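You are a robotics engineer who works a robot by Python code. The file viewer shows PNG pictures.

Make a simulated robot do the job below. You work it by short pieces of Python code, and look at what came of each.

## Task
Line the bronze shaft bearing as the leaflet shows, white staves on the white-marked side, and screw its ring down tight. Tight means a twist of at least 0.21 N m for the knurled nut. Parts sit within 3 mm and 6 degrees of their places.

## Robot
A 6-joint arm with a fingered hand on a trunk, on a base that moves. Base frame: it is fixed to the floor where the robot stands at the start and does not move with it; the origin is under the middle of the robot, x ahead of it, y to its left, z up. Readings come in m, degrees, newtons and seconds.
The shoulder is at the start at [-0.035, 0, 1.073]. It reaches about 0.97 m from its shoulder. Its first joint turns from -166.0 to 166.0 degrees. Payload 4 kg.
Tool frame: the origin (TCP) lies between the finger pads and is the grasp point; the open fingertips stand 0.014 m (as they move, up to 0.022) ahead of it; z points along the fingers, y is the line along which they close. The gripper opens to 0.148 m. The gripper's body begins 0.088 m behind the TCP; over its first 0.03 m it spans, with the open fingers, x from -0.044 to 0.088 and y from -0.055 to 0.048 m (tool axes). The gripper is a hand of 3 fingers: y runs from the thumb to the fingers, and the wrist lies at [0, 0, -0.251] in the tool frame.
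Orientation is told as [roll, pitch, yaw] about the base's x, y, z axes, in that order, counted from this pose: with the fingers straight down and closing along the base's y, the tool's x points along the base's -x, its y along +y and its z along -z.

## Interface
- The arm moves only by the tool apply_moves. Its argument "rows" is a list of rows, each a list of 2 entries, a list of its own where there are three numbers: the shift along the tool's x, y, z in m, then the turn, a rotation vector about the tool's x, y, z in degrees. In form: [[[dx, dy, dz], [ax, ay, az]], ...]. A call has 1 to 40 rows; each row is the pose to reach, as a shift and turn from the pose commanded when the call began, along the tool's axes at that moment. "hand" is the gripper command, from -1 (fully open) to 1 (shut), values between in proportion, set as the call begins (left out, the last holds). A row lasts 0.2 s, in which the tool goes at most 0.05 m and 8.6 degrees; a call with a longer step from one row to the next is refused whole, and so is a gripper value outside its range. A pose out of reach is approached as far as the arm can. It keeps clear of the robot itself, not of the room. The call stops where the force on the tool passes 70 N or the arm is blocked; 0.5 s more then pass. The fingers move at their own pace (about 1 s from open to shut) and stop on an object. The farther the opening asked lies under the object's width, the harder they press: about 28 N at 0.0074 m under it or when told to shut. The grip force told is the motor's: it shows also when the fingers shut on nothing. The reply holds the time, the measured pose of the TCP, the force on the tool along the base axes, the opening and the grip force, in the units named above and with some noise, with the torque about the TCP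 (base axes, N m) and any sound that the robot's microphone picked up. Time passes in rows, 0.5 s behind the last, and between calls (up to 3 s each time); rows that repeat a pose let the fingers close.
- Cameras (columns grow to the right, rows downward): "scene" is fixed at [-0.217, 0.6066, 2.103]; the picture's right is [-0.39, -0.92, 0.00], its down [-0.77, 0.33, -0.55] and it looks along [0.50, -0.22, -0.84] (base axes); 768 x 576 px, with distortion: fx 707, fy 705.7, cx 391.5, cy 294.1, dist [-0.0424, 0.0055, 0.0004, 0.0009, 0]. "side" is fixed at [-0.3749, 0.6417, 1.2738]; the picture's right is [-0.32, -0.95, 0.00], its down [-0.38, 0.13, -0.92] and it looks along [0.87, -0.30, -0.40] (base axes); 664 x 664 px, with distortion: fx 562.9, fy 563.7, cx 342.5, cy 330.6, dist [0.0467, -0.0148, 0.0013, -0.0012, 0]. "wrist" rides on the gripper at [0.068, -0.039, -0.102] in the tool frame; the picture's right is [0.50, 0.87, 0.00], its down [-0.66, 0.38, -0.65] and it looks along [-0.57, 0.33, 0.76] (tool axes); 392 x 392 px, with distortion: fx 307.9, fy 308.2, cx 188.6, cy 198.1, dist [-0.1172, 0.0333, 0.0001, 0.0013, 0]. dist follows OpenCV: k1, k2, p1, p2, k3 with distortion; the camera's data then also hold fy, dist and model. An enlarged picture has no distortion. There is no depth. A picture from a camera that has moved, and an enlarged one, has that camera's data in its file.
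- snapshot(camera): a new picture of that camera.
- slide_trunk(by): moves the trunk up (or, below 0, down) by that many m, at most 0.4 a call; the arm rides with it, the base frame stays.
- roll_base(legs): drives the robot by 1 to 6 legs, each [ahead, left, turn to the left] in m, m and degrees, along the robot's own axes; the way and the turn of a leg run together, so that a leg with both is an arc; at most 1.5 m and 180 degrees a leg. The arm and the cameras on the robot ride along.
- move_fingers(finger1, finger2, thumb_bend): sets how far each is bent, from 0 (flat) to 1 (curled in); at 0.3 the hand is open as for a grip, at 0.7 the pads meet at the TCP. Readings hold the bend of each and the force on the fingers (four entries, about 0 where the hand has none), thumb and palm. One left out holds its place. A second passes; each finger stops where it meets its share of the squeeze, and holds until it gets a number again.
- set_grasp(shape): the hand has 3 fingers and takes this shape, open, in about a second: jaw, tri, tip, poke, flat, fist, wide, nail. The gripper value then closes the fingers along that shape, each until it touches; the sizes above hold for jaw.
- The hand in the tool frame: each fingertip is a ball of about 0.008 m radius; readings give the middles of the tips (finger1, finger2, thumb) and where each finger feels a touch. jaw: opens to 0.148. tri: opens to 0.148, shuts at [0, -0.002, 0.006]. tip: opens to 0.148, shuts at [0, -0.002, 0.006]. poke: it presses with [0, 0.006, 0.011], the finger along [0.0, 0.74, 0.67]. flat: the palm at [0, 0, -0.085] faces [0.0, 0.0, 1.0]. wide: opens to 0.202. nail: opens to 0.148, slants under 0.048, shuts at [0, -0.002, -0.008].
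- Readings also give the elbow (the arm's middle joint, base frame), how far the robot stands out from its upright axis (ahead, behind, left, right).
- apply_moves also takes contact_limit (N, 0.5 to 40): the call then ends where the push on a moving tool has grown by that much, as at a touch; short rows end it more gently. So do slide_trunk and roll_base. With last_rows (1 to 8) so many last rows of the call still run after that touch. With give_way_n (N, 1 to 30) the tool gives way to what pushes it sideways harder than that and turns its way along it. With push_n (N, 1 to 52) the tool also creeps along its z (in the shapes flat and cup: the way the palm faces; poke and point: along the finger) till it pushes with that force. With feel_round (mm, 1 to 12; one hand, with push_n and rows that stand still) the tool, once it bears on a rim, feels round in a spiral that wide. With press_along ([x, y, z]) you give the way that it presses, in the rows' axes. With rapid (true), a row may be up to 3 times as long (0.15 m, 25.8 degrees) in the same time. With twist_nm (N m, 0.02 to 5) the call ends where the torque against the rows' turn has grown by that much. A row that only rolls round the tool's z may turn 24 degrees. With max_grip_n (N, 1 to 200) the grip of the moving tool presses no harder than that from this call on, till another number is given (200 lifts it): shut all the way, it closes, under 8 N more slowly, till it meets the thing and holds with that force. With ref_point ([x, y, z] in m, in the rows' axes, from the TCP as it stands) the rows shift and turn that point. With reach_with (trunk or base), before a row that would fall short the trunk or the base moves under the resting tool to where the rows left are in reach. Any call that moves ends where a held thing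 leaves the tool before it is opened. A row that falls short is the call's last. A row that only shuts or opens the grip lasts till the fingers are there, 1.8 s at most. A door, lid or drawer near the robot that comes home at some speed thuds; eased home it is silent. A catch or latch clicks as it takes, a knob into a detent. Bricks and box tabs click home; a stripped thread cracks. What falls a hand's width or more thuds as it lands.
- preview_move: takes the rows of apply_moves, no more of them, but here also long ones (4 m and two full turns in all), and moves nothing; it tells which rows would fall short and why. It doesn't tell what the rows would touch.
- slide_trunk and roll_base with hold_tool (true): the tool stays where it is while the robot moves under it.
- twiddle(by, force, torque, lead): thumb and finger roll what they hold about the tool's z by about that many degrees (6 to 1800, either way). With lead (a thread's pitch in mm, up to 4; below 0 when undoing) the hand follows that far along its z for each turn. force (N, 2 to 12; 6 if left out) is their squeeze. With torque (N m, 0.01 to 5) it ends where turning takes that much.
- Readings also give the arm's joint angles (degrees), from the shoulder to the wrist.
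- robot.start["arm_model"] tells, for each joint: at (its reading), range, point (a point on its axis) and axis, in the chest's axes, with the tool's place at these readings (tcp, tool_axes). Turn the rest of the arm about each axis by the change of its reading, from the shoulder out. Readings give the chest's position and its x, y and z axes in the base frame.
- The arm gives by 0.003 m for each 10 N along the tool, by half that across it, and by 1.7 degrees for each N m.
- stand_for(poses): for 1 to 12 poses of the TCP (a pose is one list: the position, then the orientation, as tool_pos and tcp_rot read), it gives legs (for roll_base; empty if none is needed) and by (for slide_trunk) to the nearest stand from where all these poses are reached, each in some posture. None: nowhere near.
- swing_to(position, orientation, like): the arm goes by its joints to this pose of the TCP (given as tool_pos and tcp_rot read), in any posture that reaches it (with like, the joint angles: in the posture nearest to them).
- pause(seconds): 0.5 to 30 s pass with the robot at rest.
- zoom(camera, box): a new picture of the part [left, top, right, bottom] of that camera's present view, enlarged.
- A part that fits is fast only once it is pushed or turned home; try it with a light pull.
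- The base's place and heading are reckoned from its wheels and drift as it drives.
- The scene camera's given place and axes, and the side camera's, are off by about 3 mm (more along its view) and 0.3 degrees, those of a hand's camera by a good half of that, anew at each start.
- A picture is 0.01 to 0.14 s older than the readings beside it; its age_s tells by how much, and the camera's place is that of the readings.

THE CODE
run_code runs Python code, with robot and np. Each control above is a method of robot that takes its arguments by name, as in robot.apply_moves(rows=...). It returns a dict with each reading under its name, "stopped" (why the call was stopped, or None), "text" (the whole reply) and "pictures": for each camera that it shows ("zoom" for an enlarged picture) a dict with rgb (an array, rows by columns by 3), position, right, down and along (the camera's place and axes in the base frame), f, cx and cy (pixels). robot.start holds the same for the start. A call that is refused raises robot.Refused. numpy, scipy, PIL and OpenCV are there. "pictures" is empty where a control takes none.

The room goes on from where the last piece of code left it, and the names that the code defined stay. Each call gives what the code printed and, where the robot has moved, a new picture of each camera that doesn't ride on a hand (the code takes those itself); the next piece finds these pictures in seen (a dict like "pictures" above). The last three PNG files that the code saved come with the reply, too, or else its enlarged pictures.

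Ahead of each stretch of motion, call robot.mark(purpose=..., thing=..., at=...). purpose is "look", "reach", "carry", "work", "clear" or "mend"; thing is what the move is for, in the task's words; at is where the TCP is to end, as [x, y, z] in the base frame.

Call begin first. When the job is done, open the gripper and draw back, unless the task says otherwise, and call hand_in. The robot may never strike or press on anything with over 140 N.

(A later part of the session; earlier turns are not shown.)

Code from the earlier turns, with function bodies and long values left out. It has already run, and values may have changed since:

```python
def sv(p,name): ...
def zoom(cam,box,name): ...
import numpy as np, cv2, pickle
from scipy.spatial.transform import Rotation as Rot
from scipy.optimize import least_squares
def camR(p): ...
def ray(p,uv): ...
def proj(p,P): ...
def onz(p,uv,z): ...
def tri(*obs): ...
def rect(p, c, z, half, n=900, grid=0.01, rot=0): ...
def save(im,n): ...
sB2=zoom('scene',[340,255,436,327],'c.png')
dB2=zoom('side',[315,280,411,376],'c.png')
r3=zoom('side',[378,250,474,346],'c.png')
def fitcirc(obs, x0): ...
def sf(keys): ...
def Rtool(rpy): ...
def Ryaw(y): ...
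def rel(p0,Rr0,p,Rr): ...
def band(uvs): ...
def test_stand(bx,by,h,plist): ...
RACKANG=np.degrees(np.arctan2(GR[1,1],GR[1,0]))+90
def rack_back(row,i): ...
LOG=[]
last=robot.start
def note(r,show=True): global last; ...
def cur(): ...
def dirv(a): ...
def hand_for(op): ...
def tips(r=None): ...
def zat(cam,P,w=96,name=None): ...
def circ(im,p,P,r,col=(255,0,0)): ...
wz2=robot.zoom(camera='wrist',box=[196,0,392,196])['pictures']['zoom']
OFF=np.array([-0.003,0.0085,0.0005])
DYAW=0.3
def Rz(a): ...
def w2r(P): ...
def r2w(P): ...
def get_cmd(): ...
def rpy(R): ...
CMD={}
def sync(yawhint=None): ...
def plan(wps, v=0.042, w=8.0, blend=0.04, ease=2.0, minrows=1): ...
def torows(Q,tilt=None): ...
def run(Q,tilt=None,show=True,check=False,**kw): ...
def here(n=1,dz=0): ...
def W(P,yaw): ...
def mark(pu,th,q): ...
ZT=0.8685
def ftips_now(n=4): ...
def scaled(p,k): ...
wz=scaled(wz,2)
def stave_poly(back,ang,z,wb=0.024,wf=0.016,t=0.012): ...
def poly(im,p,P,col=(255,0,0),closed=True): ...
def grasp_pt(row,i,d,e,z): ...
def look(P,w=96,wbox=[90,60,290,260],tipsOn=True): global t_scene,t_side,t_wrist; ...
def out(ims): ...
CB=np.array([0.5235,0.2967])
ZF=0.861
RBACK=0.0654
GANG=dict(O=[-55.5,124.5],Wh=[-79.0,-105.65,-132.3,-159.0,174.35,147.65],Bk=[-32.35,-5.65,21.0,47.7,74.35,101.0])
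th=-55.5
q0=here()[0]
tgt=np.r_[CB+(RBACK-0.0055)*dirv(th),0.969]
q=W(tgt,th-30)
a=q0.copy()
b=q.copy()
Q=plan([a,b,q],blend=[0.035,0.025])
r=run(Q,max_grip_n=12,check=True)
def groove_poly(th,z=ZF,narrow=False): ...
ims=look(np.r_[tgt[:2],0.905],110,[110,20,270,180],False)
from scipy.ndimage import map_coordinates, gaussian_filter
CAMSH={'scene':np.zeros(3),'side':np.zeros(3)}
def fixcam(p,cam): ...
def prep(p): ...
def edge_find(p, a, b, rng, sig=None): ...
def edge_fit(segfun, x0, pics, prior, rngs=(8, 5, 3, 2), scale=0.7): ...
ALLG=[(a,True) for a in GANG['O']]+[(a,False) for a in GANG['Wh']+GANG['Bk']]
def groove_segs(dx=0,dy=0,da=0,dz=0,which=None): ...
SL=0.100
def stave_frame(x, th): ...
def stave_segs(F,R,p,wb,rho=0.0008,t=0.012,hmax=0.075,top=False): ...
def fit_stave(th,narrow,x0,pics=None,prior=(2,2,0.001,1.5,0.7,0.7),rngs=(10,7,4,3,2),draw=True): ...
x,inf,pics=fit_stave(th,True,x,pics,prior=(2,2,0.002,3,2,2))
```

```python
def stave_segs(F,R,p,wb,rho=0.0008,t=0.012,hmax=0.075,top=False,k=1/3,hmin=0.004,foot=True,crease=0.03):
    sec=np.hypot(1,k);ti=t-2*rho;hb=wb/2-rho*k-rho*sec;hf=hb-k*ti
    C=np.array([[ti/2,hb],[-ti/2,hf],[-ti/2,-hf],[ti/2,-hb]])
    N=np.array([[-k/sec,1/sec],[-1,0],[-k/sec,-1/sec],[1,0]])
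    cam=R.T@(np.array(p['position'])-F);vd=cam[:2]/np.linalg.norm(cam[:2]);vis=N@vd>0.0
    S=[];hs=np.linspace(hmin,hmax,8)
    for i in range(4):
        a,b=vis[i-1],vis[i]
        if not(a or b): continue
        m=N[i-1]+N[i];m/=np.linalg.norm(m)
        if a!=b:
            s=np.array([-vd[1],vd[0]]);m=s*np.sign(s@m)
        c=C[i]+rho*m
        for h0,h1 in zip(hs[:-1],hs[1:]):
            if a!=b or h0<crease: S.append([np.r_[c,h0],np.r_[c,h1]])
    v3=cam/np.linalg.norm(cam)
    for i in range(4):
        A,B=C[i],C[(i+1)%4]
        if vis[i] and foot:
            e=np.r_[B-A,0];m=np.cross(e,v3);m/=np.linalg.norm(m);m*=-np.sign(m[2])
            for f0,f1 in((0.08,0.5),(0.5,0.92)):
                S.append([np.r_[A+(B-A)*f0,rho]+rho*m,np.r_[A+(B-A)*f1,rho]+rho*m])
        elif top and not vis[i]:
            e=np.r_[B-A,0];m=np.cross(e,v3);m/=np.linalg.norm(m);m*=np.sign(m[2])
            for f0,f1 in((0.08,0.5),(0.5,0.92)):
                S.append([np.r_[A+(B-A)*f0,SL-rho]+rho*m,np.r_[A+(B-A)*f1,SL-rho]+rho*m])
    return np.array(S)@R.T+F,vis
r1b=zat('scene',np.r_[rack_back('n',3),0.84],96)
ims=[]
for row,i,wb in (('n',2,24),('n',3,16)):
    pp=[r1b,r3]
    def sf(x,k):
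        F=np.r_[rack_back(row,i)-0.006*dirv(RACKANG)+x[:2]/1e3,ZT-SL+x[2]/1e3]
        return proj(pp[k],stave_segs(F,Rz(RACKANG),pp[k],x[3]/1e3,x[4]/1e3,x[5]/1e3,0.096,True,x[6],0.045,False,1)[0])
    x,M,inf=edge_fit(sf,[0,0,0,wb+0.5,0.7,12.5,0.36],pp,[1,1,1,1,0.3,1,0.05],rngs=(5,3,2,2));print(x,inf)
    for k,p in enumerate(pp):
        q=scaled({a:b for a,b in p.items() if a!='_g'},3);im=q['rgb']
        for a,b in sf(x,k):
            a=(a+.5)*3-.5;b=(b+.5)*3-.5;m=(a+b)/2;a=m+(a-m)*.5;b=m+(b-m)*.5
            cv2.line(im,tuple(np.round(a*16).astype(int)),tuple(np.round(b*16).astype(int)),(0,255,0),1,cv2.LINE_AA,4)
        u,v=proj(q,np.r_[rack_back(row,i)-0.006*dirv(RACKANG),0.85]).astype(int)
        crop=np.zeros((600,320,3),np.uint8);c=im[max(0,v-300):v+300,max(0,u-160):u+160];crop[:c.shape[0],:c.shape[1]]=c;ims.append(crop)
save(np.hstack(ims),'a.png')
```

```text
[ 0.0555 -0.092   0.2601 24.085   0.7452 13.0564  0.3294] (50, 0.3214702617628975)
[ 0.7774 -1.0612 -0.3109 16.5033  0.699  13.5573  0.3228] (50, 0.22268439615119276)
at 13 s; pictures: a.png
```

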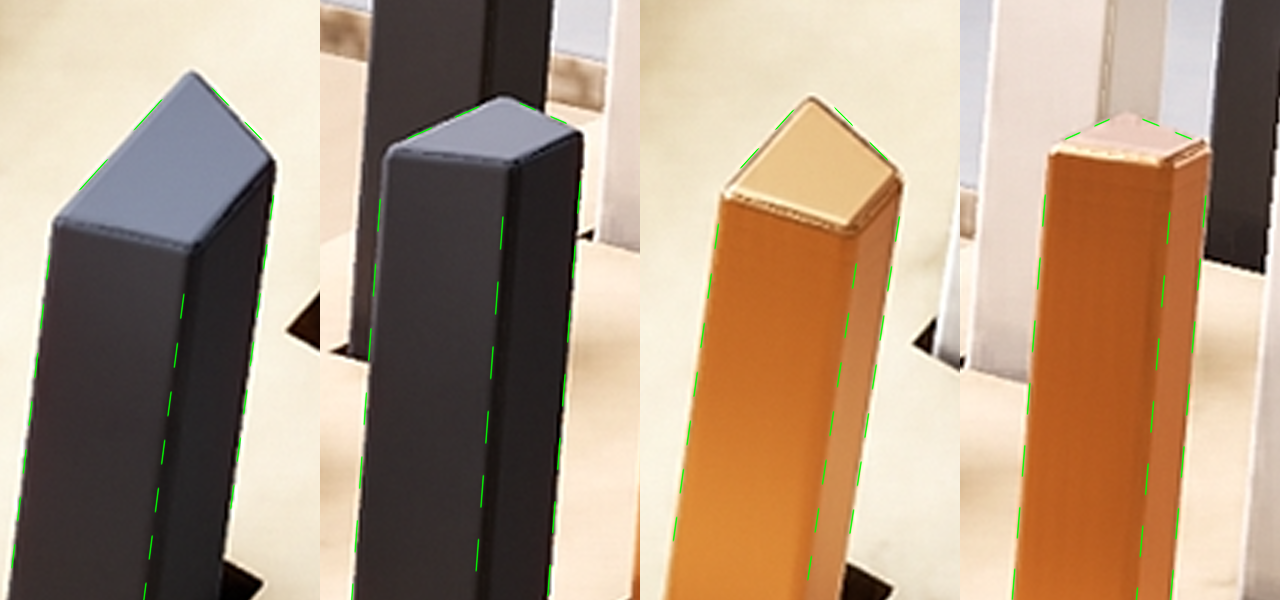

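```python
TS=0.013
def stave_frame(x,th):
    n=np.r_[dirv(th),0];l=np.r_[dirv(th+90),0];B=np.r_[CB+(RBACK-TS/2)*dirv(th),0]
    F=B+n*x[0]/1e3+l*x[1]/1e3+[0,0,x[2]];Tp=B+n*x[4]/1e3+l*x[5]/1e3+[0,0,x[2]+SL]
    ez=(Tp-F)/np.linalg.norm(Tp-F);ex=np.r_[dirv(th+x[3]),0];ex-=ez*(ex@ez);ex/=np.linalg.norm(ex)
    return F,np.array([ex,np.cross(ez,ex),ez]).T
def fit_stave(th,narrow,x0,pics=None,prior=(2,2,0.001,1.0,0.7,0.7),rngs=(10,7,4,3,2),draw=True,name='a.png'):
    wb=0.0162 if narrow else 0.0241
    pics=pics or [fixcam(zat(c,np.r_[CB+0.06*dirv(th),x0[2]+0.04],w),c) for c,w in (('scene',96),('side',100))]
    F0,R0_=stave_frame(x0,th)
    loc=[(stave_segs(F0,R0_,p,wb,0.0007,TS,0.075,True,crease=0)[0]-F0)@R0_ for p in pics]
    def sf(x,k):
        F,R=stave_frame(x,th); return proj(pics[k],loc[k]@R.T+F)
    x,M,inf=edge_fit(sf,x0,pics,prior,rngs)
    if draw:
        ims=[]
        for k,p in enumerate(pics):
            q=scaled({a:b for a,b in p.items() if a!='_g'},2);im=q['rgb']
            for a,b in sf(x,k):
                a=(a+.5)*2-.5;b=(b+.5)*2-.5;m=(a+b)/2;a=m+(a-m)*.5;b=m+(b-m)*.5
                cv2.line(im,tuple(np.round(a*16).astype(int)),tuple(np.round(b*16).astype(int)),(0,255,0),1,cv2.LINE_AA,4)
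            poly(im,q,groove_poly(th,narrow=narrow),(255,0,0))
            u,v=proj(q,np.r_[CB+0.06*dirv(th),x[2]+0.043]).astype(int)
            crop=np.zeros((820,280,3),np.uint8);c=im[max(0,v-410):v+410,max(0,u-140):u+140];crop[:c.shape[0],:c.shape[1]]=c;ims.append(crop)
        save(np.hstack(ims),name)
    return x,inf,pics
x,inf,pics=fit_stave(th,True,[0,0,0.875,0,0,0]);print(x,inf)
x,inf,pics=fit_stave(th,True,x,pics,prior=(2,2,0.002,1,2,2));print(x,inf)
```

```text
[ 3.6021  0.3857  0.8758 -9.019  -0.1558  1.0886] (42, 0.7630719995163702)
[ 3.6531  0.408   0.8758 -9.2345 -0.142   1.0887] (42, 0.7067904376316811)
at 13 s; pictures: a.png
```

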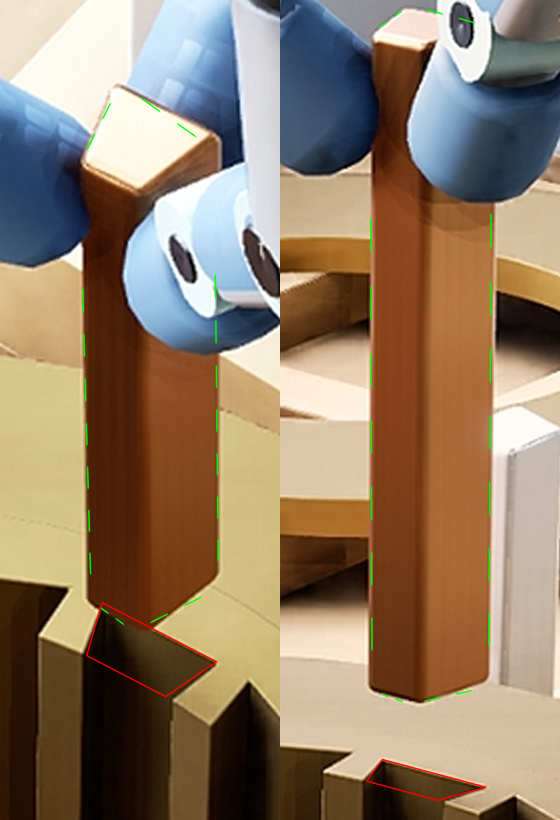

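```python
def groove_poly(th,z=ZF,narrow=False):
    return stave_poly(CB+0.0662*dirv(th),th,z,0.018 if narrow else 0.0261,0.014 if narrow else 0.0204,0.0084)
def groove_segs(dx=0,dy=0,da=0,dz=0,which=None):
    S=[]
    for a,nar in (which or ALLG):
        P=groove_poly(a+da,ZF+dz,nar)+[dx,dy,0]
        for A,B in ((P[0],P[1]),(P[1],P[2]),(P[3],P[0])): S.append([A+(B-A)*.15,A+(B-A)*.85])
    return np.array(S)
def edge_fit(segfun,x0,pics,prior,rngs=(8,5,3,2),scale=0.7):
    x=np.array(x0,float);x0=x.copy();prior=np.array(prior,float)
    for rng in rngs:
        M=[]
        for k,p in enumerate(pics):
            m=[]
            for j,(a,b) in enumerate(segfun(x,k)):
                e=edge_find(p,a.copy(),b.copy(),rng)
                if e: m.append((j,*e))
            M.append(m)
        c=max(scale,rng/4)
        def raw(y):
            o=[]
            for k,m in enumerate(M):
                if not m: continue
                S=segfun(x0+y*prior,k).mean(1); J=[e[0] for e in m]
                o+=list(((S[J]-np.array([e[1] for e in m]))*np.array([e[2] for e in m])).sum(1)*np.minimum(1,np.array([e[3] for e in m])/10)**.5)
            return np.array(o)
        def res(y):
            o=raw(y); return np.r_[np.sign(o)*c*np.sqrt(np.log1p((o/c)**2)),y*0.7]
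        r=least_squares(res,(x-x0)/prior); x=x0+r.x*prior
    f=raw(r.x)
    return x,M,(len(f),round(float(np.median(np.abs(f))),2))
def fit_stave(th,narrow,x0,pics=None,prior=(2,2,0.001,1.0,0.8,0.8),rngs=(12,8,5,3,2),draw=True,name='a.png'):
    wb=0.016 if narrow else 0.024
    pics=pics or [fixcam(zat(c,np.r_[CB+0.06*dirv(th),x0[2]+0.04],w),c) for c,w in (('scene',96),('side',100))]
    F0,R0_=stave_frame(x0,th)
    loc=[(stave_segs(F0,R0_,p,wb,0.0007,TS,0.075,True,k=0.24 if narrow else 0.34,crease=0)[0]-F0)@R0_ for p in pics]
    def sf(x,k):
        F,R=stave_frame(x,th); return proj(pics[k],loc[k]@R.T+F)
    x,M,inf=edge_fit(sf,x0,pics,prior,rngs)
    if draw:
        ims=[]
        for k,p in enumerate(pics):
            q=scaled({a:b for a,b in p.items() if a!='_g'},2);im=q['rgb']
            for a,b in sf(x,k):
                a=(a+.5)*2-.5;b=(b+.5)*2-.5;m=(a+b)/2;a=m+(a-m)*.5;b=m+(b-m)*.5
                cv2.line(im,tuple(np.round(a*16).astype(int)),tuple(np.round(b*16).astype(int)),(0,255,0),1,cv2.LINE_AA,4)
            poly(im,q,groove_poly(th,narrow=narrow),(255,0,0))
            u,v=proj(q,np.r_[CB+0.06*dirv(th),x[2]+0.043]).astype(int)
            crop=np.zeros((820,280,3),np.uint8);c=im[max(0,v-410):v+410,max(0,u-140):u+140];crop[:c.shape[0],:c.shape[1]]=c;ims.append(crop)
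        save(np.hstack(ims),name)
    return x,inf,pics
x,inf,pics=fit_stave(th,True,[0,0,0.875,0,0,0]);print(x,inf)
x,inf,pics=fit_stave(th,True,x,pics,prior=(2,2,0.002,2,2,2));print(x,inf)
```

```text
[ 3.6815  0.5081  0.876  -0.2438  0.3357  0.2912] (44, 0.31)
[ 3.782   0.5526  0.8759 -0.5525  0.3986  0.3534] (44, 0.27)
at 13 s; pictures: a.png
```

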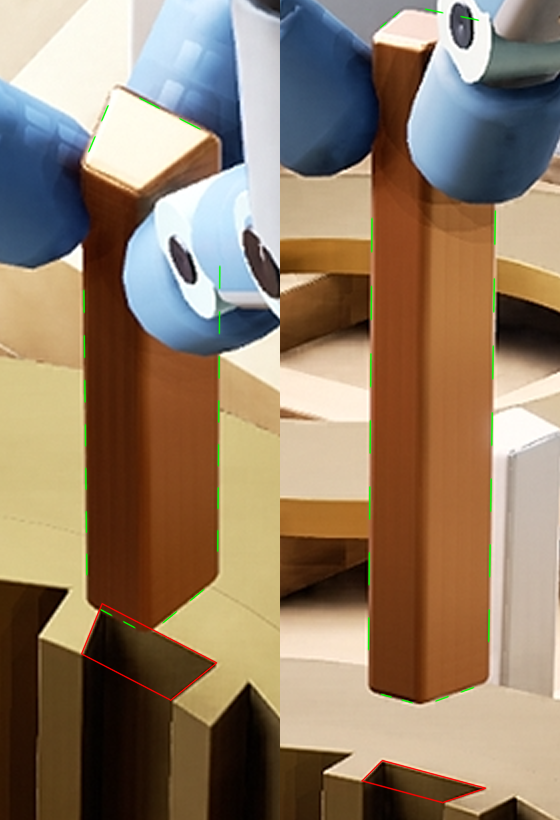

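```python
w0=robot.start['pictures']['wrist']
RM=Rtool(robot.start['tcp_rot']).T@camR(w0).T
print(RM.T)
for nm,p,lg in (('start',w0,robot.start),('drive',wz2,LOG[0]),('hover',wz,LOG[1]),('now',t_wrist,LOG[-1])):
    R=camR(p).T@RM.T; print(nm,R.T@(p['position']-np.array(lg['tool_pos'])),rpy(R),lg['tcp_rot'])
print(CMD['p'],rpy(CMD['R']),last['tool_pos'])
```

```text
[[ 0.5002  0.8659 -0.0001]
 [-0.6555  0.3786 -0.6534]
 [-0.5657  0.3269  0.757 ]]
start [ 0.0686 -0.04   -0.1024] [0. 0. 0.] [0.0, 0.0, 0.0]
drive [ 0.0696 -0.0402 -0.1032] [-0.0648 -0.1322 38.1034] [0.0, 0.0, 38.1]
hover [ 0.0679 -0.0391 -0.104 ] [ 0.1633  0.0053 -0.4225] [0.1, 0.1, -0.5]
now [ 0.0676 -0.0388 -0.1026] [  0.2036  -0.2629 -85.597 ] [0.1, -0.1, -85.7]
[0.5608 0.2398 0.9685] [  0.    0.  -85.8] [0.5618, 0.2395, 0.9692]
at 13 s; pictures: none, as the robot has not moved
```

```python
def hand_target(x,th,zfoot,dr=0,dl=0):
    F,R=stave_frame(x,th); Fd,Rd=stave_frame([dr,dl,zfoot,0,dr,dl],th)
    ph,Rh=cur(); ph=r2w(ph);Rh=Rz(DYAW)@Rh
    D=Rd@R.T; p=Fd+D@(ph-F); Rn=Rz(-DYAW)@D@Rh
    e=rpy(Rn); yaw=e[2]+360*round((CMD['yaw']-e[2])/360)
    tilt=np.degrees(Rot.from_matrix(Rn@Ryaw(yaw).T).as_rotvec())[:2]
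    return np.r_[w2r(p),yaw],tilt
x[3]=0
q,tilt=hand_target(x,th,0.8645);print(q,tilt)
mark('carry','orange stave',q)
r=run(plan([q],v=0.005,minrows=3,ease=1),tilt=tilt,contact_limit=4)
x2,inf,pics=fit_stave(th,True,[0,0,0.8645,0,0,0]);print(x2,inf)
```

```text
[  0.5612   0.2398   0.9578 -85.7113] [1.4465 1.0762]
t 13.8 stop: None pos [0.5611, 0.2413, 0.9573] rot [-0.8, 1.4, -85.6] F [-0.4, -0.7, -1.5] T [0.0, -0.02, 0.02] open 0.0099 grip 12.1
   > touch: [[0.0074, 0.0022, 0.0054], [-0.004, 0.0031, 0.0052], [0.0014, -0.0078, 0.0058]]
   > joints allow a turn about the tool's z of: [120.0, -210.0]
[-1.0105  1.1472  0.865  -0.5904 -0.2101  0.6143] (44, 0.26)
at 14 s; pictures: scene, side, a.png
```

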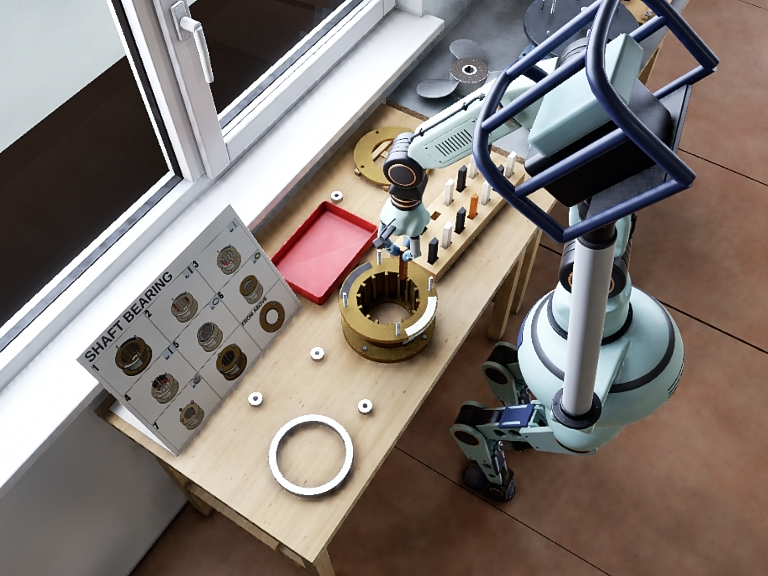

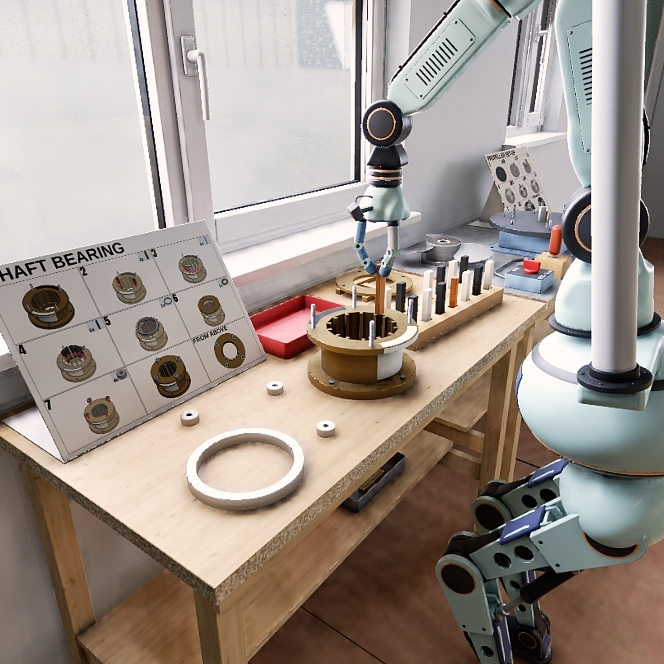

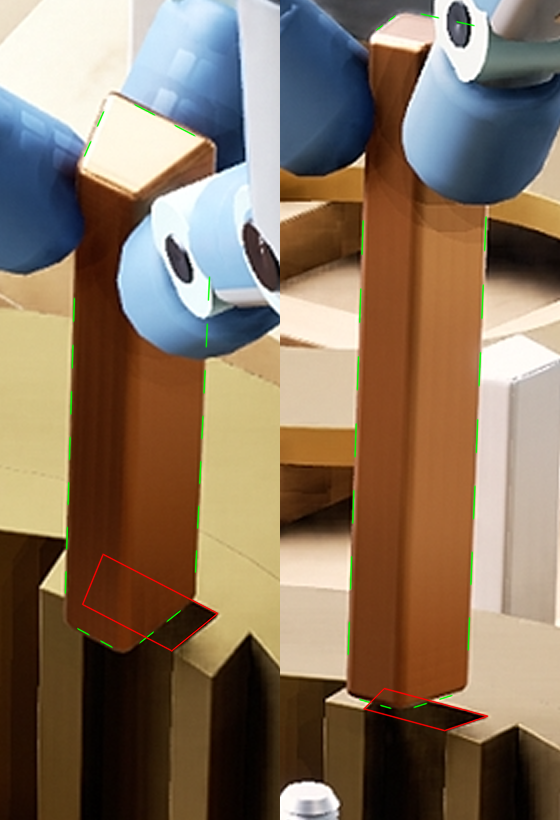

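```python
r=note(robot.pause(seconds=0.6));print(CMD['p'],rpy(CMD['R']),r['chest position'],r['robot x, y, heading'])
x2,inf,pics=fit_stave(th,True,[0,0,0.8645,0,0,0]);print(x2,inf)
print([ (l['chest position'],l['robot x, y, heading']) for l in LOG])
```

```text
t 14.4 stop: None pos [0.561, 0.2386, 0.9581] rot [-0.7, 1.3, -85.5] F [0.3, -0.4, -1.4] T [0.0, 0.0, -0.02] open 0.0099 grip 11.7
   > mean force: [-0.2, -0.13, -1.77]
   > touch: [[0.007, 0.0019, 0.0067], [-0.0036, 0.0031, 0.0052], [0.0012, -0.0074, 0.0063]]
[0.5612 0.2398 0.9578] [ -0.9653   1.5229 -85.7241] [0.3052, -0.0535, 1.078] [0.3582, -0.0166, 38.0]
[-0.4054  0.4643  0.8646 -0.7008  0.2725 -0.1759] (44, 0.26)
[([0.3051, -0.0536, 1.0781], [0.3578, -0.0167, 38.0]), ([0.3052, -0.0535, 1.078], [0.3581, -0.0166, 38.0]), ([0.3052, -0.0535, 1.078], [0.3582, -0.0166, 38.0]), ([0.3051, -0.0536, 1.078], [0.3581, -0.0166, 38.0]), ([0.3051, -0.0537, 1.078], [0.3581, -0.0167, 38.0]), ([0.3052, -0.0536, 1.078], [0.3581, -0.0166, 38.0]), ([0.3052, -0.0535, 1.078], [0.3582, -0.0166, 38.0])]
at 14 s; pictures: scene, side, a.png
```

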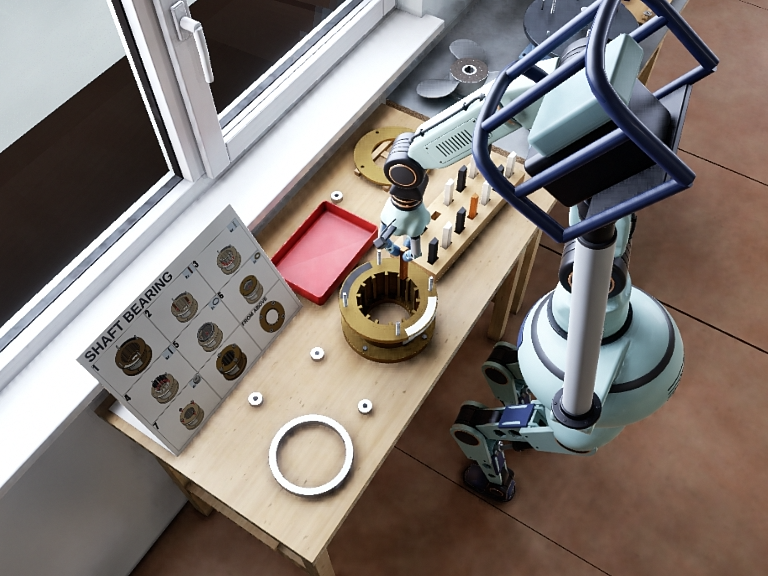

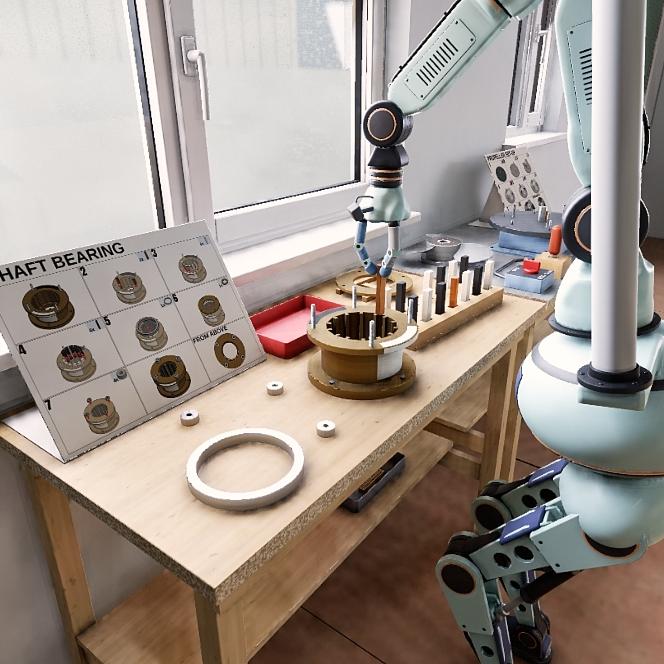

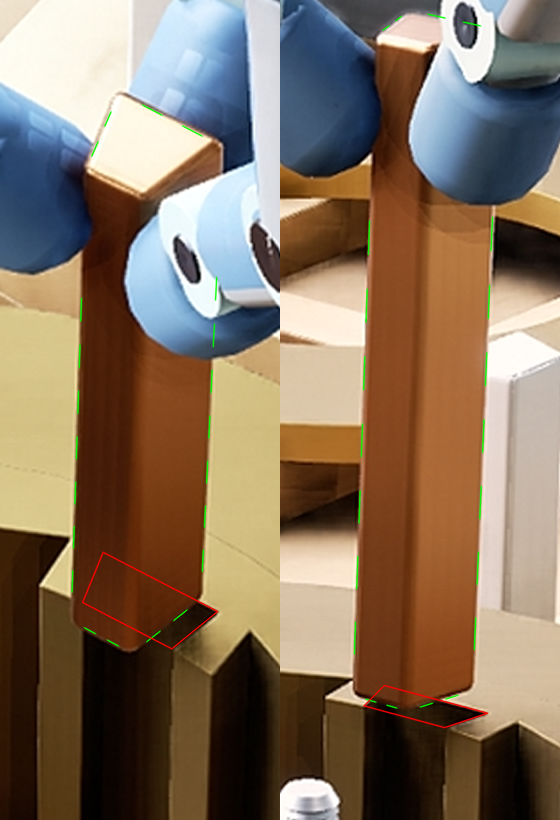

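```python
def cmd_tilt(): return np.degrees(Rot.from_matrix(CMD['R']@Ryaw(CMD['yaw']).T).as_rotvec())[:2]
q0=here()[0]; corr=-(0.3*-1*dirv(th)+0.4*dirv(th+90))/1e3
a=q0+np.r_[corr,-0.001,0]; b=a.copy(); b[2]=q0[2]-(x2[2]-0.786)
Q=np.vstack([a,a+[0,0,-0.002,0],a+[0,0,-0.005,0]]+[a+(b-a)*f for f in np.linspace(0.13,1,15)])
mark('carry','orange stave',b)
r=run(Q,tilt=cmd_tilt(),contact_limit=3);print(b,r['finger forces'])
ims=look(np.r_[CB+0.06*dirv(th),0.88],96,[90,60,290,260],False);out(ims)
```

```text
t 18.5 stop: None pos [0.5612, 0.2391, 0.8798] rot [-0.7, 1.3, -85.5] F [-0.6, -0.3, -0.7] T [0.01, 0.0, 0.03] open 0.0103 grip 11.9
   > touch: [[0.0063, 0.0017, 0.0064], [-0.0038, 0.0019, 0.0052], [0.001, -0.0078, 0.0053]]
   > joints allow a turn about the tool's z of: [130.0, -210.0]
[  0.561    0.2393   0.8792 -85.7113] [11.9, 7.5, 0.1, 0.0, 12.5, 0.0]
at 18 s; pictures: scene, side, a.png, b.png, c.png
```

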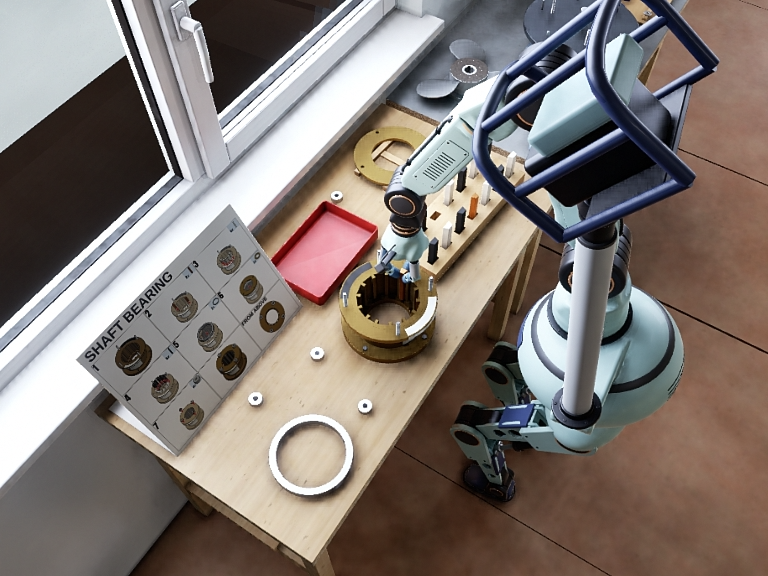

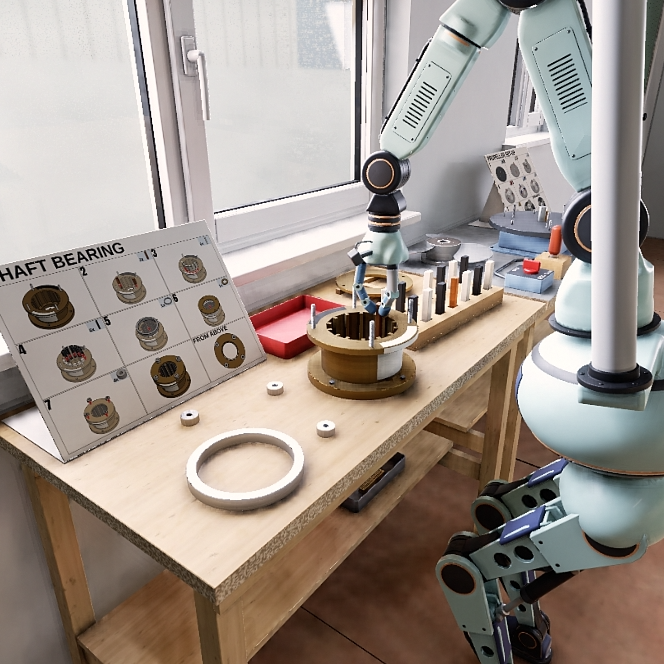

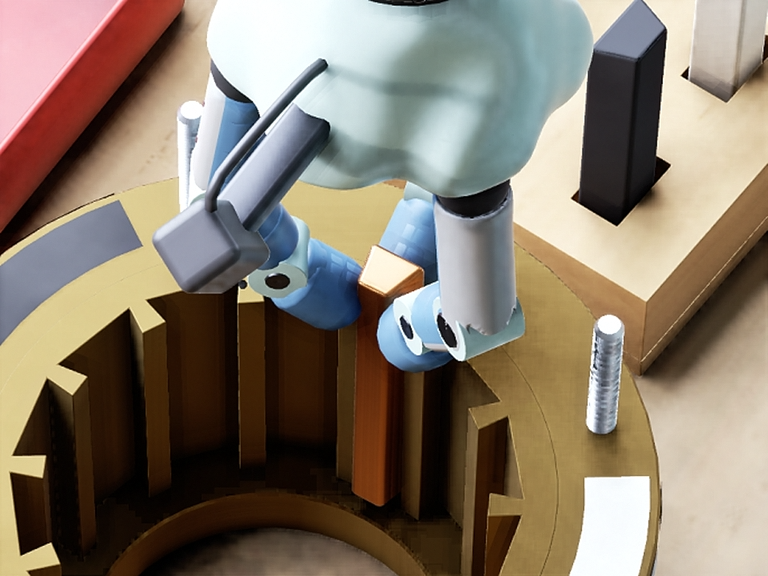

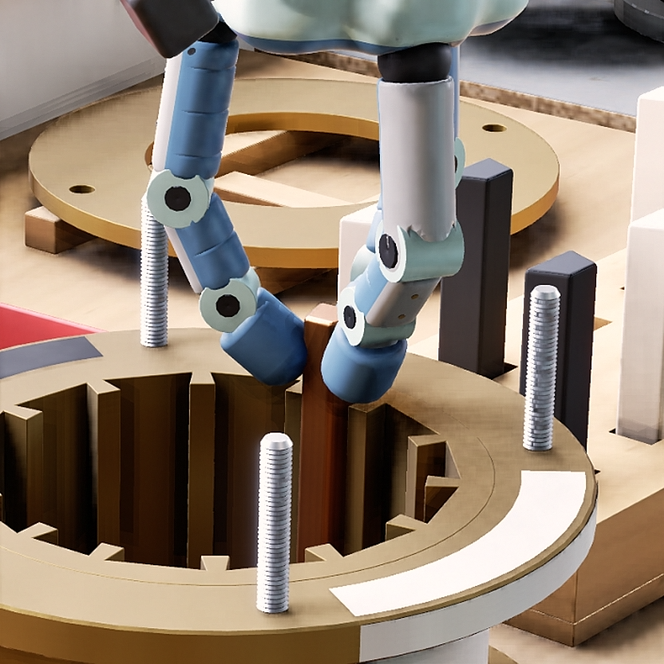

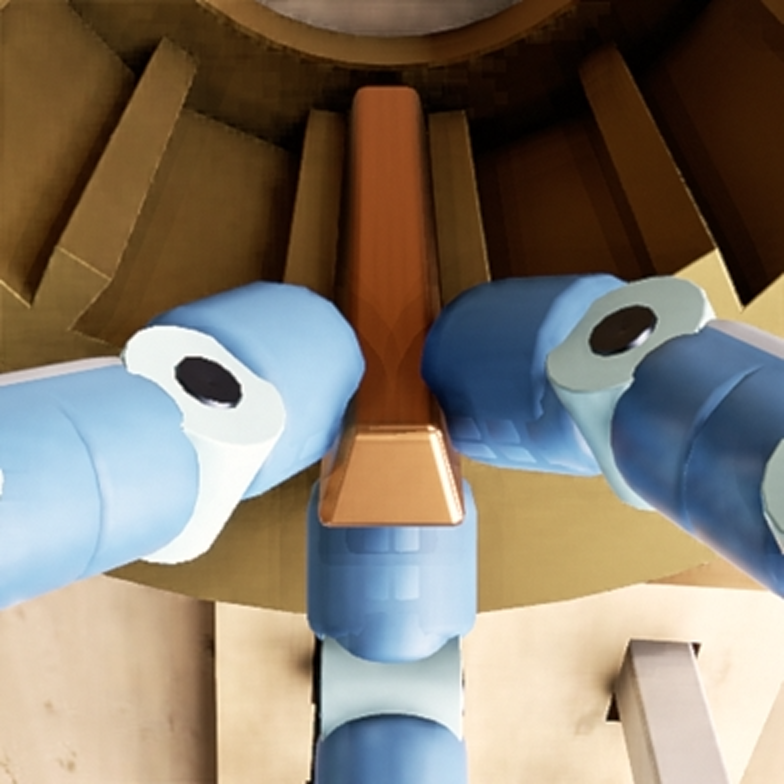

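```python
def plan(wps,v=0.042,w=8.0,blend=0.04,ease=(2.0,3.5),minrows=1):
    W_=np.array([np.r_[CMD['p'],CMD['yaw']]]+[np.array(q,float) for q in wps])
    pts=[W_[0]]
    for i in range(1,len(W_)-1):
        a,b,c=W_[i-1],W_[i],W_[i+1]; la=np.linalg.norm((b-a)[:3]);lc=np.linalg.norm((c-b)[:3])
        bl=blend[i-1] if np.ndim(blend) else blend
        fa=min(0.6 if i==1 else 0.5,bl/max(la,1e-6));fc=min(0.6 if i==len(W_)-2 else 0.5,bl/max(lc,1e-6))
        s=b+(a-b)*fa;e=b+(c-b)*fc
        for t in np.linspace(0,1,25): pts.append((1-t)**2*s+2*t*(1-t)*b+t*t*e)
    pts.append(W_[-1]);pts=np.array(pts);d=np.diff(pts,axis=0)
    cost=np.maximum(np.linalg.norm(d[:,:3],axis=1)/v,np.abs(d[:,3])/w)+1e-9
    S=np.r_[0,np.cumsum(cost)];L=S[-1]
    n=max(minrows,int(np.ceil(L)))
    ei,eo=ease if np.ndim(ease) else (ease,ease)
    while True:
        k=np.arange(n)+0.5; sp=np.minimum(1,np.minimum((k/ei)**1.6,((n-k)/eo)**1.6))
        if sp.sum()>=L: break
        n+=1
    s=np.cumsum(sp)/sp.sum()*L
    return np.stack([np.interp(s,S,pts[:,j]) for j in range(4)],1)
def up(q,z): 
    a=np.array(q,float);a[2]=z;return a
def go_pick(row,i,name,d,yawoff,op,depth=0.002,e=0.0,zsafe=0.945):
    g=grasp_pt(row,i,d,e,ZT-depth); q=W(g,RACKANG+yawoff)
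    q0=here()[0]
    Q=plan([up(q0,max(zsafe,q0[2]+0.035)),up(q,zsafe),q],blend=[0.022,0.035],ease=(3.2,4))
    mark('reach',name,q)
    r=run(Q,hand=hand_for(op),check=True); print(len(Q),'rows; aim',q,r['fingertips'])
    return g
g=go_pick('n',3,'orange stave',0.0058,-30,0.04,e=0.0003)
t_wrist=scaled(robot.zoom(camera='wrist',box=[120,100,260,240])['pictures']['zoom'],1);im=t_wrist['rgb'].copy()
poly(im,t_wrist,np.array([w2r(x) for x in stave_poly(rack_back('n',3),RACKANG,ZT,0.016,0.0098,0.013)]),(0,160,0));save(im,'b.png')
pa=fixcam(zat('scene',np.r_[CB,0.86],96),'scene');pb=fixcam(zat('side',np.r_[CB,0.87],96),'side')
ims=[]
for p in (pa,pb):
    im=p['rgb'].copy();poly(im,p,stave_poly(CB+RBACK*dirv(th),th,0.879,0.016,0.0098,0.013),(0,255,0));ims.append(im[:576])
save(np.hstack(ims),'a.png')
```

```text
t 22.6 stop: None pos [0.6982, -0.002, 0.8638] rot [0.1, 0.1, -0.3] F [0.3, -0.3, 0.3] T [-0.02, -0.02, -0.01] open 0.0412 grip 0.1
   > joints allow a turn about the tool's z of: [260.0, -70.0]
18 rows; aim [ 0.6987 -0.0023  0.866  -0.5382] [[0.0236, 0.0145, 0.0057], [-0.0244, 0.0144, 0.004], [0.0001, -0.0281, 0.0056]]
at 23 s; pictures: scene, side, b.png, a.png
```

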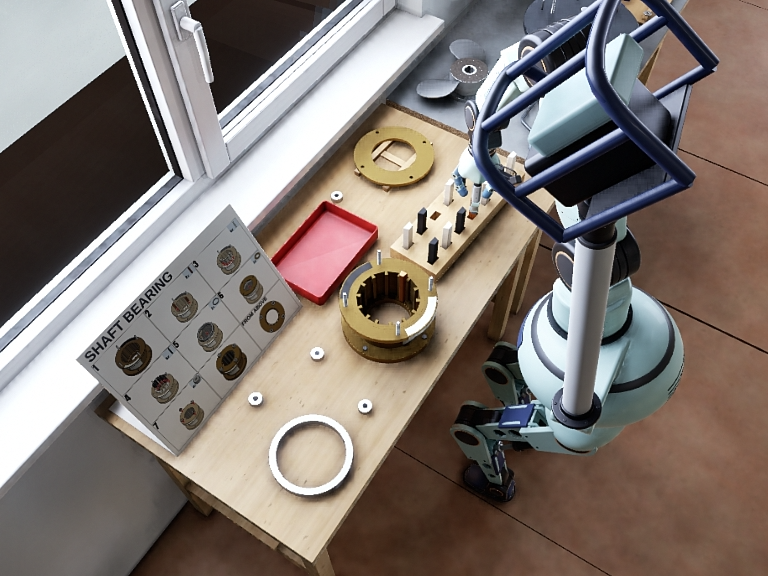

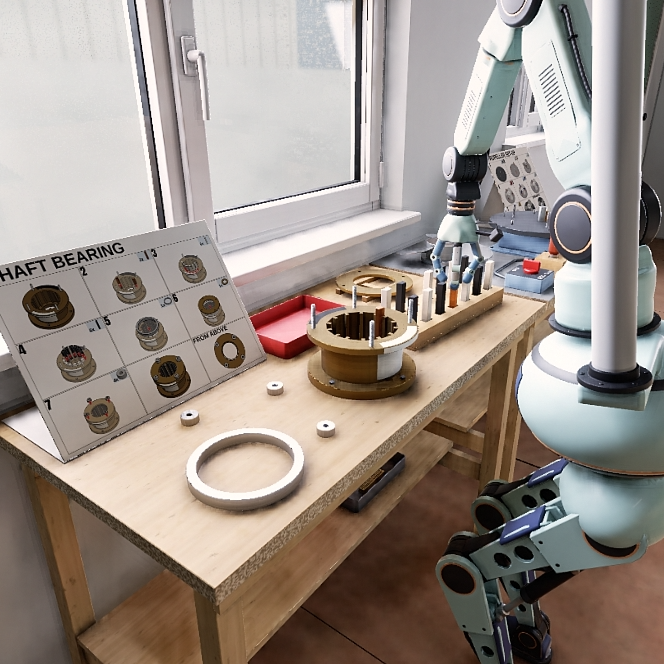

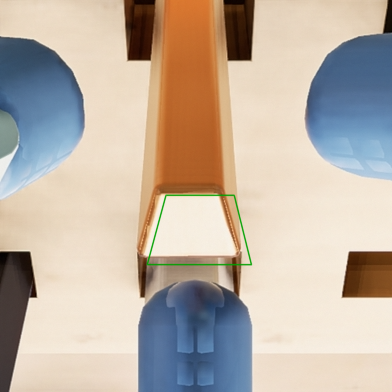

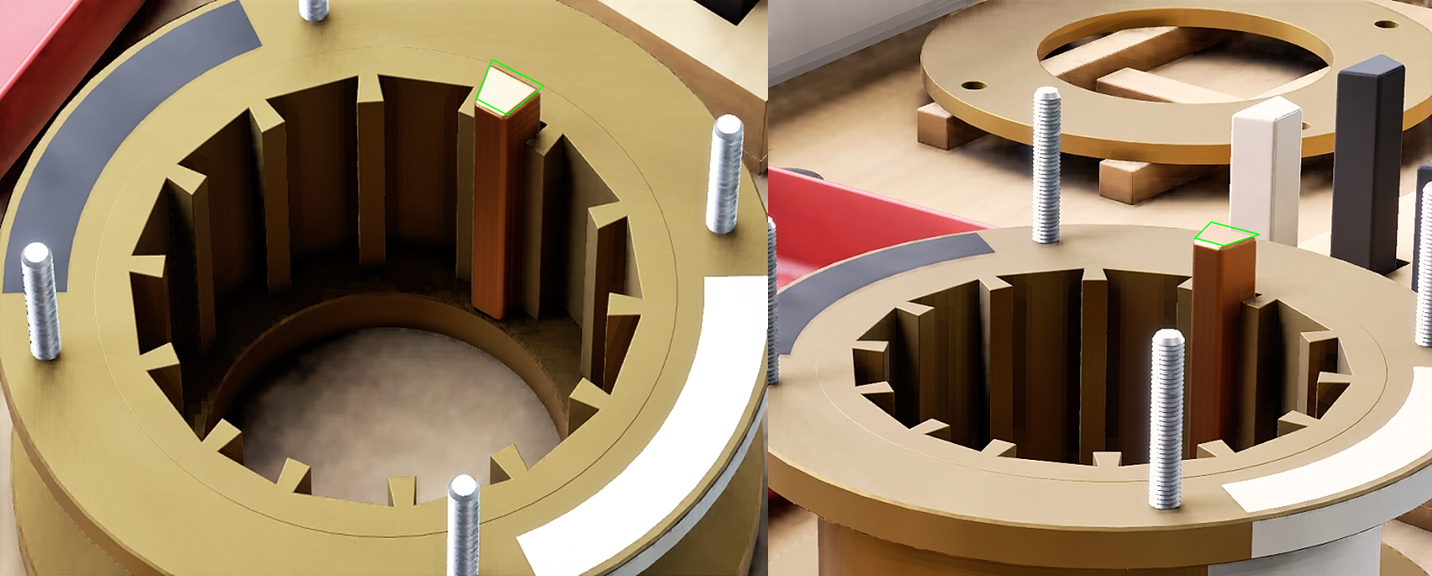

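```python
def grip(n=8):
    r=run(here(1),hand=1,max_grip_n=n); print(r['fingertips'],r['finger forces']); return r
def go_place(th,name,d,yawoff,zfoot,depth=0.002,e=0.0,pre=(0,0)):
    tgt=np.r_[CB+(RBACK-d)*dirv(th)+e*dirv(th+90),zfoot+SL-depth]; q=W(tgt,th+yawoff); q0=here()[0]
    zs=0.906+SL-depth+0.016
    Q=plan([up(q0,zs),up(q,zs),q],blend=[0.035,0.02],ease=(2.5,4))
    mark('carry',name,q)
    r=run(Q,check=True); print(len(Q),'rows; aim',q,r['fingertips'])
    return r
def measure(th,narrow,zfoot,name='a.png'):
    x,inf,pics=fit_stave(th,narrow,[0,0,zfoot,0,0,0],prior=(3,3,0.0015,1.5,1,1),rngs=(16,11,7,4,3,2),draw=False)
    x,inf,pics=fit_stave(th,narrow,x,pics,prior=(2,2,0.002,1.5,1.5,1.5),rngs=(5,3,2),name=name)
    print('stave: foot r %.2f l %.2f z %.4f yaw %.1f top r %.2f l %.2f'%tuple(x),inf); return x
r=grip(8)
th=124.5
r=go_place(th,'orange stave',0.0058,-30,0.872,e=0.0003)
x=measure(th,True,0.872)
w=robot.zoom(camera='wrist',box=[110,40,270,240])['pictures']['zoom'];sv(w,'b.png')
```

```text
t 24.3 stop: None pos [0.6984, -0.0021, 0.8641] rot [0.1, 0.2, -0.4] F [0.1, -0.4, 0.1] T [0.0, 0.02, 0.03] open 0.011 grip 3.6
   > mean force: [0.07, 0.05, -0.05]
   > touch: [[0.0071, 0.002, 0.0058], [-0.0052, 0.0028, 0.0065], [0.0017, -0.0094, 0.0059]]
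   > joints allow a turn about the tool's z of: [260.0, -70.0]
[[0.0116, 0.0072, 0.007], [-0.011, 0.0056, 0.0066], [-0.0007, -0.0154, 0.0069]] [0.6, 0.7, 0.1, 0.1, 0.6, 0.0]
t 28.9 stop: None pos [0.4939, 0.3388, 0.9692] rot [0.0, 0.0, 94.1] F [-0.3, -0.1, -1.9] T [0.0, -0.02, -0.02] open 0.011 grip 8.0
   > touch: [[0.0058, 0.0012, 0.0059], [-0.004, 0.0033, 0.0047], [0.001, -0.0084, 0.0054]]
   > joints allow a turn about the tool's z of: [280.0, -60.0]
21 rows; aim [ 0.4934  0.3384  0.9695 94.2   ] [[0.0095, 0.0066, 0.0061], [-0.0087, 0.0051, 0.0047], [0.0, -0.015, 0.0065]]
stave: foot r -0.65 l -1.51 z 0.8736 yaw -1.9 top r -2.57 l -1.27 (44, 0.36)
at 29 s; pictures: scene, side, a.png, b.png
```

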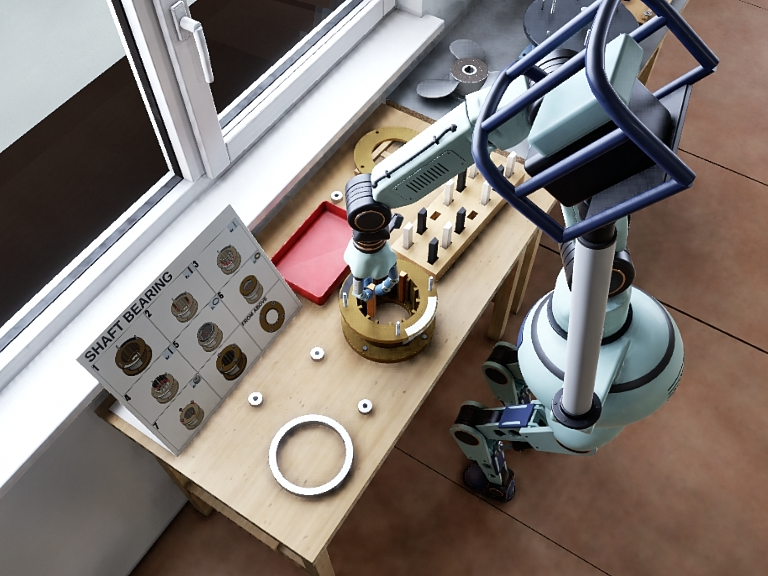

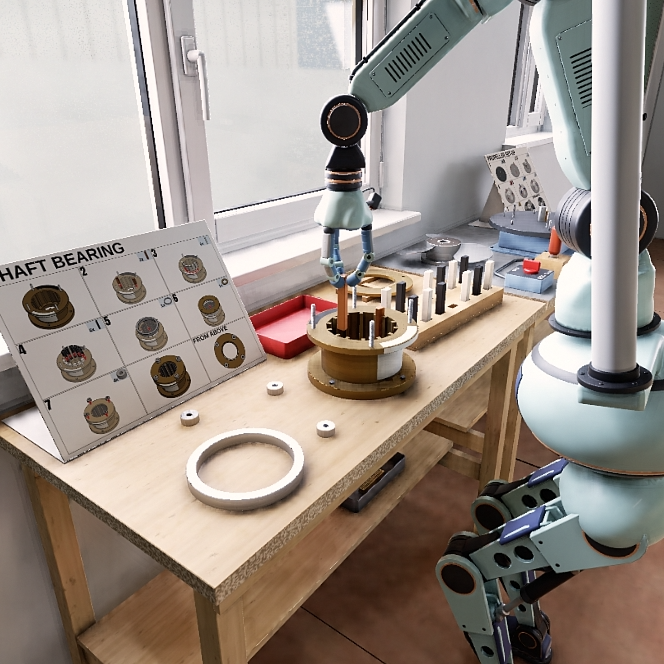

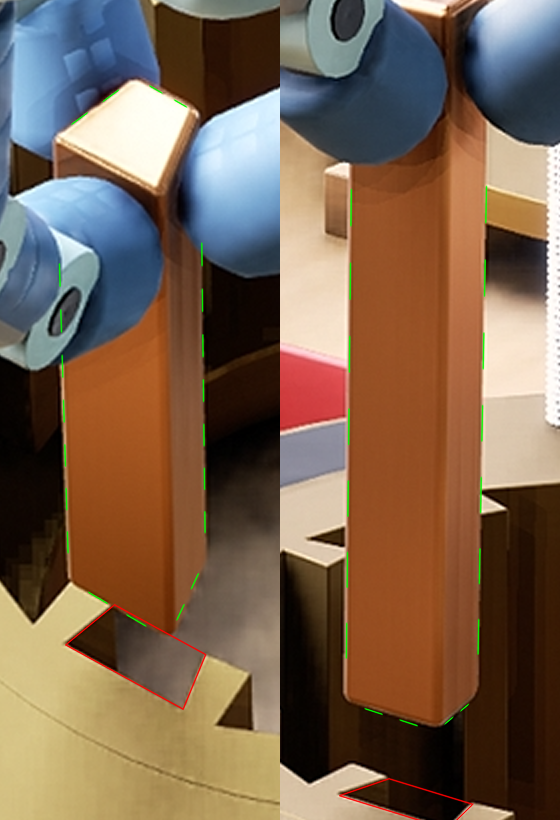

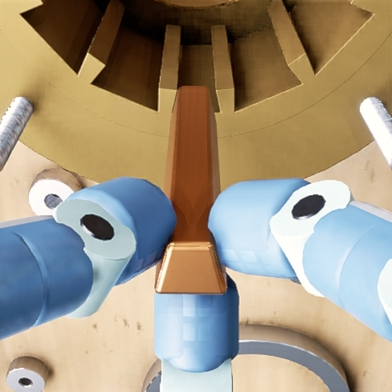

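```python
def torows(Q,tilt=None,nt=None):
    p,R=CMD['p'],CMD['R']; rows=[]; prev=np.zeros(3)
    E0=R@Ryaw(CMD['yaw']).T; tv0=Rot.from_matrix(E0).as_rotvec(); tv1=np.zeros(3) if tilt is None else np.radians(np.r_[tilt,0])
    for i,q in enumerate(Q):
        if nt is None: f=(i+1)/len(Q)
        elif np.ndim(nt): f=np.clip((i+1-nt[0])/(nt[1]-nt[0]),0,1)
        else: f=min(1,(i+1)/nt)
        Rq=Rot.from_rotvec(tv0*(1-f)+tv1*f).as_matrix()@Ryaw(q[3])
        rv=Rot.from_matrix(R.T@Rq).as_rotvec(); n=np.linalg.norm(rv)
        if n>1e-6:
            alt=rv*(1-2*np.pi/n)
            if np.linalg.norm(alt-prev)<np.linalg.norm(rv-prev): rv=alt
        prev=rv
        rows.append([list(map(float,R.T@(q[:3]-p))),list(map(float,np.degrees(rv)))])
    return rows,Rq
def run(Q,tilt=None,show=True,check=False,nt=None,**kw):
    rows,Rq=torows(Q,tilt,nt)
    if check:
        t=robot.preview_move(rows=rows)['text'].split('\n')[0]
        if 'every row' not in t: raise RuntimeError(t)
    r=note(robot.apply_moves(rows=rows,**kw),show)
    if r['stopped'] or 'push_n' in kw or 'give_way_n' in kw or 'short' in r['text']: sync(Q[-1][3] if not r['stopped'] else None)
    else: CMD.update(p=np.array(Q[-1][:3]),R=Rq,yaw=Q[-1][3])
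    return r
def hand_target(x,th,zfoot,dr=0,dl=0):
    F,R=stave_frame(x,th); Fd,Rd=stave_frame([dr,dl,zfoot,0,dr,dl],th)
    ph=r2w(CMD['p']);Rh=Rz(DYAW)@CMD['R']
    D=Rd@R.T; p=Fd+D@(ph-F); Rn=Rz(-DYAW)@D@Rh
    e=rpy(Rn); yaw=e[2]+360*round((CMD['yaw']-e[2])/360)
    tilt=np.degrees(Rot.from_matrix(Rn@Ryaw(yaw).T).as_rotvec())[:2]
    return np.r_[w2r(p),yaw],tilt
def insert(x,th,name,ztcp_end,lim=3):
    q,tilt=hand_target(x,th,x[2]); q0=here()[0]; gap=x[2]-ZF
    s=min(0.004,gap/5)
    Q=[(q0+q)/2-[0,0,s*0.7,0],q-[0,0,s*1.7,0]]; z=s*1.7
    while z<gap-0.006: z+=s; Q.append(q-[0,0,z,0])
    while z<gap+0.002: z+=0.0025; Q.append(q-[0,0,z,0])
    zend=q[2]-(ztcp_end-OFF[2]); n=int(np.ceil((zend-z)/0.005))
    Q+=[q-[0,0,zz,0] for zz in np.linspace(z,zend,n+1)[1:]]
    mark('carry',name,Q[-1])
    r=run(np.array(Q),tilt=tilt,nt=2,contact_limit=lim); print('tilt',tilt,'foot ends at',x[2]-(q[2]-CMD['p'][2]),r['finger forces'])
    return r
r=insert(x,th,'orange stave',0.8805)
pa=zat('scene',np.r_[CB,0.87],96);pb=zat('side',np.r_[CB,0.88],96);save(np.hstack([pa['rgb'],pb['rgb'][:576]]),'a.png')
```

```text
t 33.7 stop: None pos [0.4916, 0.3404, 0.8799] rot [-0.4, 1.0, 95.9] F [0.4, 0.5, -0.9] T [0.0, 0.0, 0.03] open 0.0111 grip 8.0
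   > touch: [[0.0061, 0.002, 0.0052], [-0.0051, 0.0026, 0.0055], [0.001, -0.0095, 0.006]]
   > joints allow a turn about the tool's z of: [280.0, -60.0]
tilt [-0.9722 -0.5381] foot ends at 0.784112118390116 [7.9, 4.3, 0.0, 0.1, 8.3, 0.0]
at 34 s; pictures: scene, side, a.png
```

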